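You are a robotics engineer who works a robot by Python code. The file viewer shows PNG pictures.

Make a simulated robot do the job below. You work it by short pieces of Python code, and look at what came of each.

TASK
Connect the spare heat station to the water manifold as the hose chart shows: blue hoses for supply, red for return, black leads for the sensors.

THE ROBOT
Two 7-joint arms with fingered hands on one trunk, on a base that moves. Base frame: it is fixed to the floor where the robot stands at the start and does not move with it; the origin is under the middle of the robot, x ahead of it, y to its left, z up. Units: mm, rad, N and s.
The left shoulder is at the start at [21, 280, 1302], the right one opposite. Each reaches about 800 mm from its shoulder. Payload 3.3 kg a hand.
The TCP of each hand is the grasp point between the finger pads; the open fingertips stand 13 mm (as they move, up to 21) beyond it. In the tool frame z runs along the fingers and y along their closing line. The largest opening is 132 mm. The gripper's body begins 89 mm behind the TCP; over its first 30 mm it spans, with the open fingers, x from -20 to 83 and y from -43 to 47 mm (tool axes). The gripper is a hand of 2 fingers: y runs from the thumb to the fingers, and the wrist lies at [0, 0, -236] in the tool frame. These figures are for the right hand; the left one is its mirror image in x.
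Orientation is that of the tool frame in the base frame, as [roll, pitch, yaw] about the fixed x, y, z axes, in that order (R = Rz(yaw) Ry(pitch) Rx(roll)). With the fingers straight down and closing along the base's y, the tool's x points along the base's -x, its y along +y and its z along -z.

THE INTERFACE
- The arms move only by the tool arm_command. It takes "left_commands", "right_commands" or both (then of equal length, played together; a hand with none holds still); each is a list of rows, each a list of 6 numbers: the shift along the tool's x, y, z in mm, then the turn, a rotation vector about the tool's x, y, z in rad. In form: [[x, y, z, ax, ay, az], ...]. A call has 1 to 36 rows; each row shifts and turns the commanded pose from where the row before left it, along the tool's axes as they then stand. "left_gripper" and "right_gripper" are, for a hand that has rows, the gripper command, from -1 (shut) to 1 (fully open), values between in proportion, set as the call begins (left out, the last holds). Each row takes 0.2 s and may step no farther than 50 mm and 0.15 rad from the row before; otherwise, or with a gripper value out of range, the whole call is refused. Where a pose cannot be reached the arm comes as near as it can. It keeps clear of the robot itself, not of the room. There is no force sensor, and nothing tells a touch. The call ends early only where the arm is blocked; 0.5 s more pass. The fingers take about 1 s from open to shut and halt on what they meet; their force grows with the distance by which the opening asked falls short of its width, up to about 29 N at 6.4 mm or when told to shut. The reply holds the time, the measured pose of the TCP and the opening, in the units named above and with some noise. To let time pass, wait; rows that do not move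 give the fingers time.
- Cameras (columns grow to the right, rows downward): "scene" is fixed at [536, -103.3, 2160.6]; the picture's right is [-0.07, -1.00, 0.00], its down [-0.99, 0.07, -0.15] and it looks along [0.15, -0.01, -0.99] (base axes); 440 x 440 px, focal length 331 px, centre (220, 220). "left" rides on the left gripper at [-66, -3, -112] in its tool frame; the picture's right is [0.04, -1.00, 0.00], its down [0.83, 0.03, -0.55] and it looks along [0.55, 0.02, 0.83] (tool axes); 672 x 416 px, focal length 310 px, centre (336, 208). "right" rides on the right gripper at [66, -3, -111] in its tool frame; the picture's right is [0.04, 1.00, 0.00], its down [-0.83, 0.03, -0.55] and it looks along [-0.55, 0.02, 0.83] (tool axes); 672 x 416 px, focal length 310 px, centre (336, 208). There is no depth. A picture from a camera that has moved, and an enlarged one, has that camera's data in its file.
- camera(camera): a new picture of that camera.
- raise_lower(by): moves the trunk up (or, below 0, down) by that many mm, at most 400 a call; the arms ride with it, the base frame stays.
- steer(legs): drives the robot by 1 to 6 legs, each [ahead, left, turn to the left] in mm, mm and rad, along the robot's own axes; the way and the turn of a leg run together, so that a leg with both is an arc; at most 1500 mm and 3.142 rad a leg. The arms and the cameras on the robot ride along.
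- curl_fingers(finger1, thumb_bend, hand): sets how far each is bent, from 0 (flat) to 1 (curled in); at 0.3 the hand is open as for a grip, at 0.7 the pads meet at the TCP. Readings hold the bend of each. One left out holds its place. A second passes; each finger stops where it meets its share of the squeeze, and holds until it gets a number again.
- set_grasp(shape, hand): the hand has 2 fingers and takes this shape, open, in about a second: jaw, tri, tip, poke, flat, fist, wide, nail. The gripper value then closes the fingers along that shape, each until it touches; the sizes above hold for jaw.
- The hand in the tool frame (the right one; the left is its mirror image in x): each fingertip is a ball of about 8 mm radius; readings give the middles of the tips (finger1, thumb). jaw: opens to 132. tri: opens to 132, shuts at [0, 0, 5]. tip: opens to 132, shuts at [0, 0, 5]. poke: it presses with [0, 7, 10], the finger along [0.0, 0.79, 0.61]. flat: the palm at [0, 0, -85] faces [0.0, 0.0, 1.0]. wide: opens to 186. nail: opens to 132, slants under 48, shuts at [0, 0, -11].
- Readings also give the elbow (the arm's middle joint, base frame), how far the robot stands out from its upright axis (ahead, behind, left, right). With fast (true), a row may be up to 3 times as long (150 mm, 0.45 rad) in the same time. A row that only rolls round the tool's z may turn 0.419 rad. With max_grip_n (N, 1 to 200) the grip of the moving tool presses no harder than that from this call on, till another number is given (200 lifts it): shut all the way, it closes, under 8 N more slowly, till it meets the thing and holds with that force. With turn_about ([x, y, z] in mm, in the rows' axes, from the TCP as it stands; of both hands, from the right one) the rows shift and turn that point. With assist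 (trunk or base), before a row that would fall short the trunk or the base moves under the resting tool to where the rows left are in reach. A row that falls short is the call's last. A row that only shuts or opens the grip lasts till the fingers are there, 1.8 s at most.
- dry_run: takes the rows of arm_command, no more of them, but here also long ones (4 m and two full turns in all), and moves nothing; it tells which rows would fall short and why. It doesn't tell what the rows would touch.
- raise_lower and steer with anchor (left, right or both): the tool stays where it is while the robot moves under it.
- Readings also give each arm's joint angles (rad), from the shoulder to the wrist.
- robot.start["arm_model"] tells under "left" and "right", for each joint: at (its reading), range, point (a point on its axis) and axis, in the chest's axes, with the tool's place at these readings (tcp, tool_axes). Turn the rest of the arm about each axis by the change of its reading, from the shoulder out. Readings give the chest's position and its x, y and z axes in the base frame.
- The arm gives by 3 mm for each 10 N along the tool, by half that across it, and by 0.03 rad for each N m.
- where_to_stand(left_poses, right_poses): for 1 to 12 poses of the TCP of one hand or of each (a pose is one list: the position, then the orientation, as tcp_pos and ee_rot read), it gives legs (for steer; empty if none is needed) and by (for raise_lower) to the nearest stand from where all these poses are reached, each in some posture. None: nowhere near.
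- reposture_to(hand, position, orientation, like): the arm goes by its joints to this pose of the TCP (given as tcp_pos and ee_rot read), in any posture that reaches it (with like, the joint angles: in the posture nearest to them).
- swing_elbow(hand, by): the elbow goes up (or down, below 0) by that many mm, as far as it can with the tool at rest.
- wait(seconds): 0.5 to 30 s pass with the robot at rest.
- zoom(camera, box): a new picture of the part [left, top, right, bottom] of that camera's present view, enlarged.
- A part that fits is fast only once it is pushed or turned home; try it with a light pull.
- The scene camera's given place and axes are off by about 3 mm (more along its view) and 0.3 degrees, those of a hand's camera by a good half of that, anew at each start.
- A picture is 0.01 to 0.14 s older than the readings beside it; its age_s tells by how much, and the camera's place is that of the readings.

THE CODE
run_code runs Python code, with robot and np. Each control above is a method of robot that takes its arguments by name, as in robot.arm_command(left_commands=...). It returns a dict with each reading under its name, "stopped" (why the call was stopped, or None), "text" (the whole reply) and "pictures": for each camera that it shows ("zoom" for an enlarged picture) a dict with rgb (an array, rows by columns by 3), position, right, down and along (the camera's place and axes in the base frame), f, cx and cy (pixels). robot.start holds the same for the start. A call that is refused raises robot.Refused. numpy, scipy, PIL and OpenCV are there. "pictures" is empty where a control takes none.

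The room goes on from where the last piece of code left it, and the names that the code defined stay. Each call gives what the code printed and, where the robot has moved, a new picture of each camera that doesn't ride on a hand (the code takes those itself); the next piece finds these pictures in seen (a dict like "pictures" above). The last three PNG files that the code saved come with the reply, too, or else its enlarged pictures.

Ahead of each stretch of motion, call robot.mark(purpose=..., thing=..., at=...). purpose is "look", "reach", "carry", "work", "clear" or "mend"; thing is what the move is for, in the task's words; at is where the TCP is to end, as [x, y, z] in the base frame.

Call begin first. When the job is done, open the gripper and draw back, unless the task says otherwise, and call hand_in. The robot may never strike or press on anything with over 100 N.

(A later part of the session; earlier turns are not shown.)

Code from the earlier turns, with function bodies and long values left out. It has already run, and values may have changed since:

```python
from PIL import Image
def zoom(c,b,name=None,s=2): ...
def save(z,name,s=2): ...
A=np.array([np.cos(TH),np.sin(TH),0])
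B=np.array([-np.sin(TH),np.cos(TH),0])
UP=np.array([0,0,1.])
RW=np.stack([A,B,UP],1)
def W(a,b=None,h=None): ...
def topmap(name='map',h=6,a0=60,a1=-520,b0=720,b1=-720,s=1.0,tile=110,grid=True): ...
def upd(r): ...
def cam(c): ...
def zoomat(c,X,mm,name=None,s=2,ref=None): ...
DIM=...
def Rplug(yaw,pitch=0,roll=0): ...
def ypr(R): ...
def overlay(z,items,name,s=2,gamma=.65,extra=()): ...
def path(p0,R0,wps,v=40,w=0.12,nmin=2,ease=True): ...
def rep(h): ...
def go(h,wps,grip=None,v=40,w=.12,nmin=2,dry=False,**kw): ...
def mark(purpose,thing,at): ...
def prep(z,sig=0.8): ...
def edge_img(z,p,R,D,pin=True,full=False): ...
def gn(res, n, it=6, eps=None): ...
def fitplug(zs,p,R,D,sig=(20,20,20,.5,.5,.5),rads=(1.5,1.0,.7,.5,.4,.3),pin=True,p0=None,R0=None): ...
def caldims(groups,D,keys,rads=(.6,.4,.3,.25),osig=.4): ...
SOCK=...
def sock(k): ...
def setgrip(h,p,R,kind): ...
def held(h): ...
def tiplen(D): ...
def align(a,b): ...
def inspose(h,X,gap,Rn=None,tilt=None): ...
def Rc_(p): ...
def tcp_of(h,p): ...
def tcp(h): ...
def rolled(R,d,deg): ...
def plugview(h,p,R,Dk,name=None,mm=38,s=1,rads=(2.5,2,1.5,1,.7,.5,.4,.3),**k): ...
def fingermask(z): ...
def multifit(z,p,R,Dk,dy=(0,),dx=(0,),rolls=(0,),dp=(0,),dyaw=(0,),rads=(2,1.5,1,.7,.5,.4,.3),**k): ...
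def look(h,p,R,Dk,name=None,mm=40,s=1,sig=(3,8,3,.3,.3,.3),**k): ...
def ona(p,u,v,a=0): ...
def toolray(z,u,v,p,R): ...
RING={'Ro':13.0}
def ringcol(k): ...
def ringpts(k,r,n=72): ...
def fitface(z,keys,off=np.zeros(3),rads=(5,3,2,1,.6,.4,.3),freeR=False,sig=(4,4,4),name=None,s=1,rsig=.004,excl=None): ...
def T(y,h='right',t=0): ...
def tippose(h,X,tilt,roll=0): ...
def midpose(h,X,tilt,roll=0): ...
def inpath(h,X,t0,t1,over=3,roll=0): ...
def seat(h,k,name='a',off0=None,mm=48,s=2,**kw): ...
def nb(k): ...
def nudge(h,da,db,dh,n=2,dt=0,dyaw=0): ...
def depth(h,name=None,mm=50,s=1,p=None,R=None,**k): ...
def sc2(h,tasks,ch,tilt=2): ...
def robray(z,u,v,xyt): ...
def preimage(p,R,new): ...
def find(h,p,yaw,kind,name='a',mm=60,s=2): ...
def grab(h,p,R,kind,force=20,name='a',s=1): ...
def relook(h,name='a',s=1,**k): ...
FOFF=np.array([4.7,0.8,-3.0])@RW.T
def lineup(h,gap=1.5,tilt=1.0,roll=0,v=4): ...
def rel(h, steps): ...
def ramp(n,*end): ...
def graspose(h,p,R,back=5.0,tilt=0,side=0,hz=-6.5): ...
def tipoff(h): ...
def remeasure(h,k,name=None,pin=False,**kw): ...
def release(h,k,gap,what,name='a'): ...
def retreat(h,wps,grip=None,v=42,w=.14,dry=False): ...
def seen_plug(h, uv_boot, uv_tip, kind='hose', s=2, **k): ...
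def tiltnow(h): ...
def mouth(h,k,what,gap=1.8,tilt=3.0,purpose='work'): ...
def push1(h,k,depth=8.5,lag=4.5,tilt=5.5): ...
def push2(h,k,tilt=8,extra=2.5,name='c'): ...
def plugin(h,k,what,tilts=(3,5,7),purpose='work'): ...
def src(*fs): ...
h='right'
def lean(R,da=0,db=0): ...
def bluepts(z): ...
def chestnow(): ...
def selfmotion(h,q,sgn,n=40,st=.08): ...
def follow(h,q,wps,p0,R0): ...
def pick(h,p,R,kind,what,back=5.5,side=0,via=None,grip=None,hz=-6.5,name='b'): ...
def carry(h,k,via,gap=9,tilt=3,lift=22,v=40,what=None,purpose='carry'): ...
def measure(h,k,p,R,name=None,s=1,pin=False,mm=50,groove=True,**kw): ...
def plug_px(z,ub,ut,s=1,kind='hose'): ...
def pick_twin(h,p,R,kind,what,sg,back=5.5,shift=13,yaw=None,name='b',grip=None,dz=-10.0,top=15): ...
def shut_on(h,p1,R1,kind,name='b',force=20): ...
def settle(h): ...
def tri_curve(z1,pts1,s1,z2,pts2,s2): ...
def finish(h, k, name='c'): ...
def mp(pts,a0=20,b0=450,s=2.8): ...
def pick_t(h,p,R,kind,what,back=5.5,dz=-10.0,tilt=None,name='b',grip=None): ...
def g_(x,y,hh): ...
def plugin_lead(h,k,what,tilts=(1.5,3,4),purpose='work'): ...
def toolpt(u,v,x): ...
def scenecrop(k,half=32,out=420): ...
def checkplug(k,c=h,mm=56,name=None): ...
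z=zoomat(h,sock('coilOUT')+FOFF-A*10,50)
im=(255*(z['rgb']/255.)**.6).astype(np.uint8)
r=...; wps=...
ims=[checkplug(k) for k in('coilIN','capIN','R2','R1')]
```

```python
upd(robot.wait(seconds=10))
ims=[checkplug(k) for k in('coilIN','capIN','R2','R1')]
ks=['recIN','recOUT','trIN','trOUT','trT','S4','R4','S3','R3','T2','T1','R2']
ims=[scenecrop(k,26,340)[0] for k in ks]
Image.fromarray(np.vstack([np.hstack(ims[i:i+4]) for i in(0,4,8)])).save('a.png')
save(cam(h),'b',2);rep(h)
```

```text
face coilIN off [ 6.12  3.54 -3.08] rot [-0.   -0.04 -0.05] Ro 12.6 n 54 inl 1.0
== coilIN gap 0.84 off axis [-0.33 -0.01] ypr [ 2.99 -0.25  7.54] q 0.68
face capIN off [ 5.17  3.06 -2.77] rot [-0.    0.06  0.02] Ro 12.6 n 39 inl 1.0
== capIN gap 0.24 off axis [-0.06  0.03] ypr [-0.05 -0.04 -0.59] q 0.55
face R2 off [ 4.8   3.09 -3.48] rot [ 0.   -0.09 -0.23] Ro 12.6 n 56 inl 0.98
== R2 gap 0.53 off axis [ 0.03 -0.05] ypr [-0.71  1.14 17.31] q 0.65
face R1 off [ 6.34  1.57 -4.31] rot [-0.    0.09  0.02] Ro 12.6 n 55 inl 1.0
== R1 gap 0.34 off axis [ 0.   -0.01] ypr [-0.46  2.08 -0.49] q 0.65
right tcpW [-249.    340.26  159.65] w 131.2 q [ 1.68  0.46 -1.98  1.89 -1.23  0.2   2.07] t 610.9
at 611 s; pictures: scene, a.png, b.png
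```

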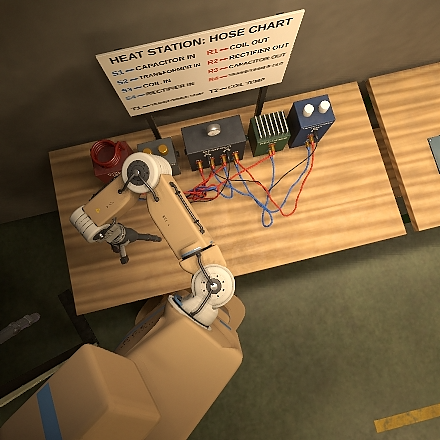

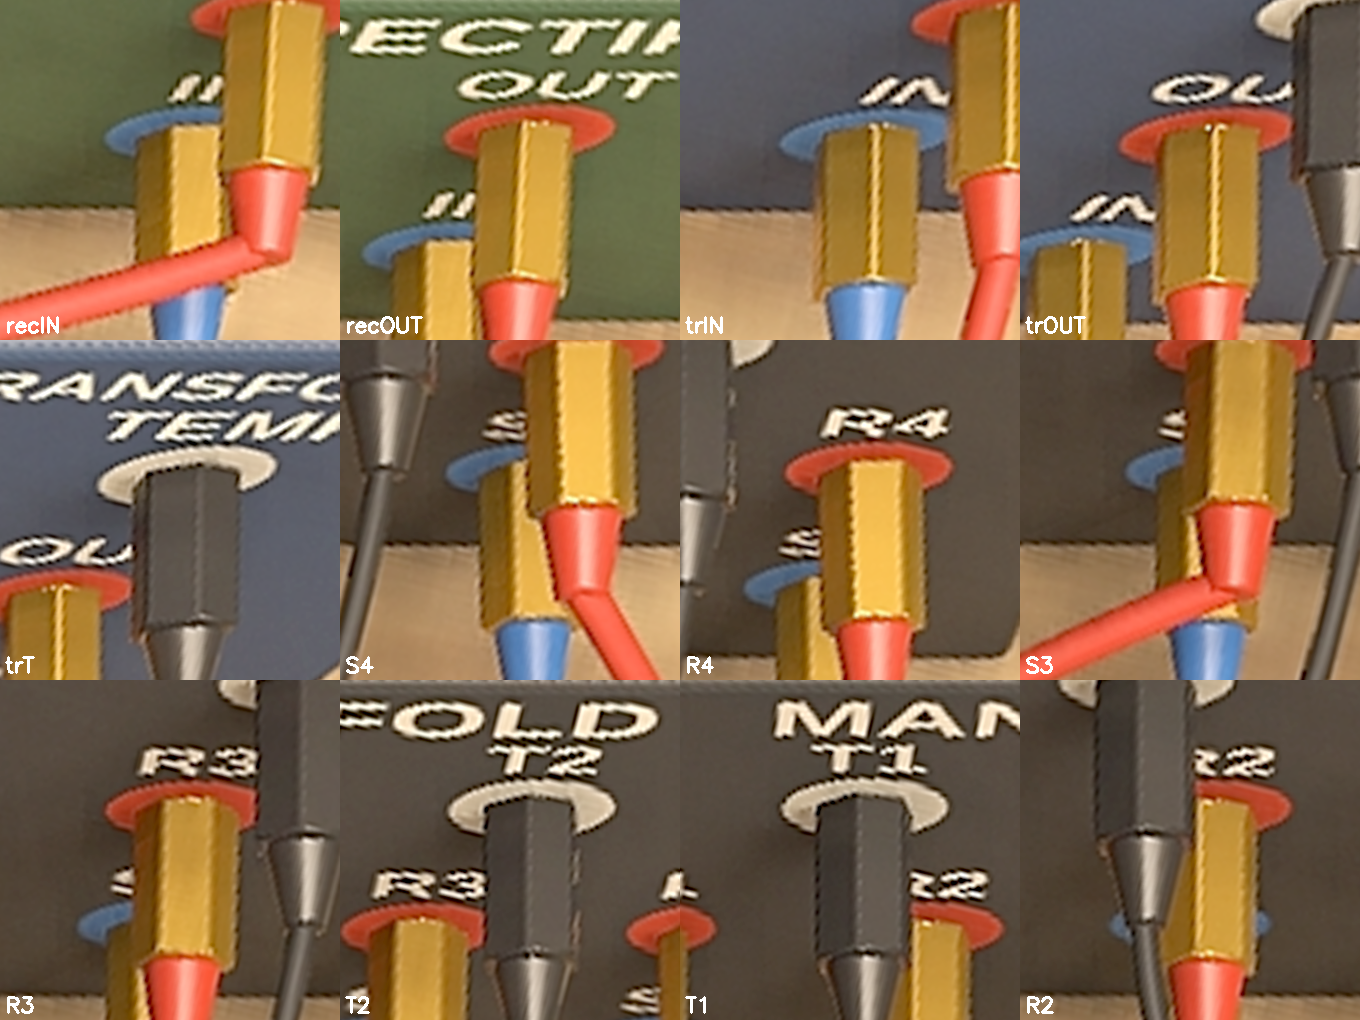

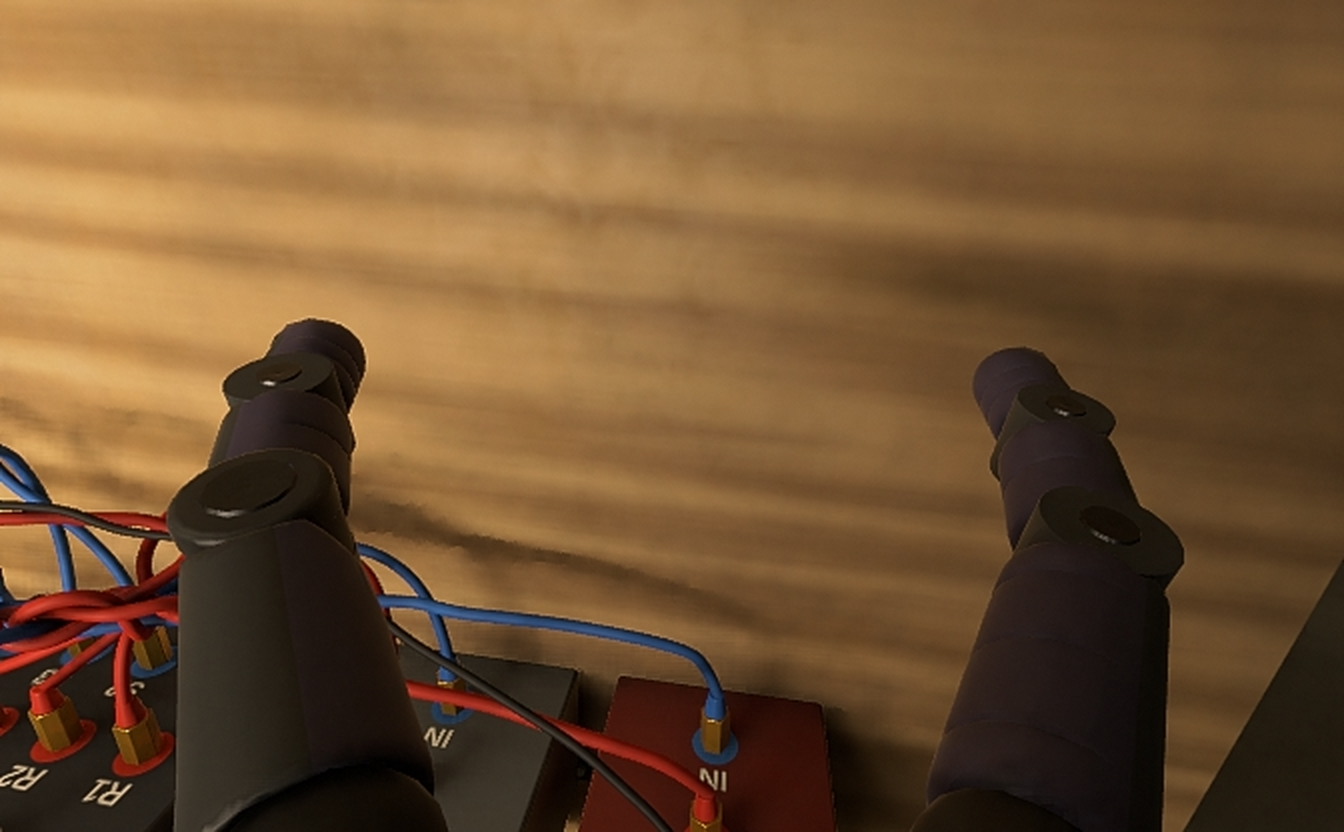

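Request:
hand_in()

```text
Handed in.
```

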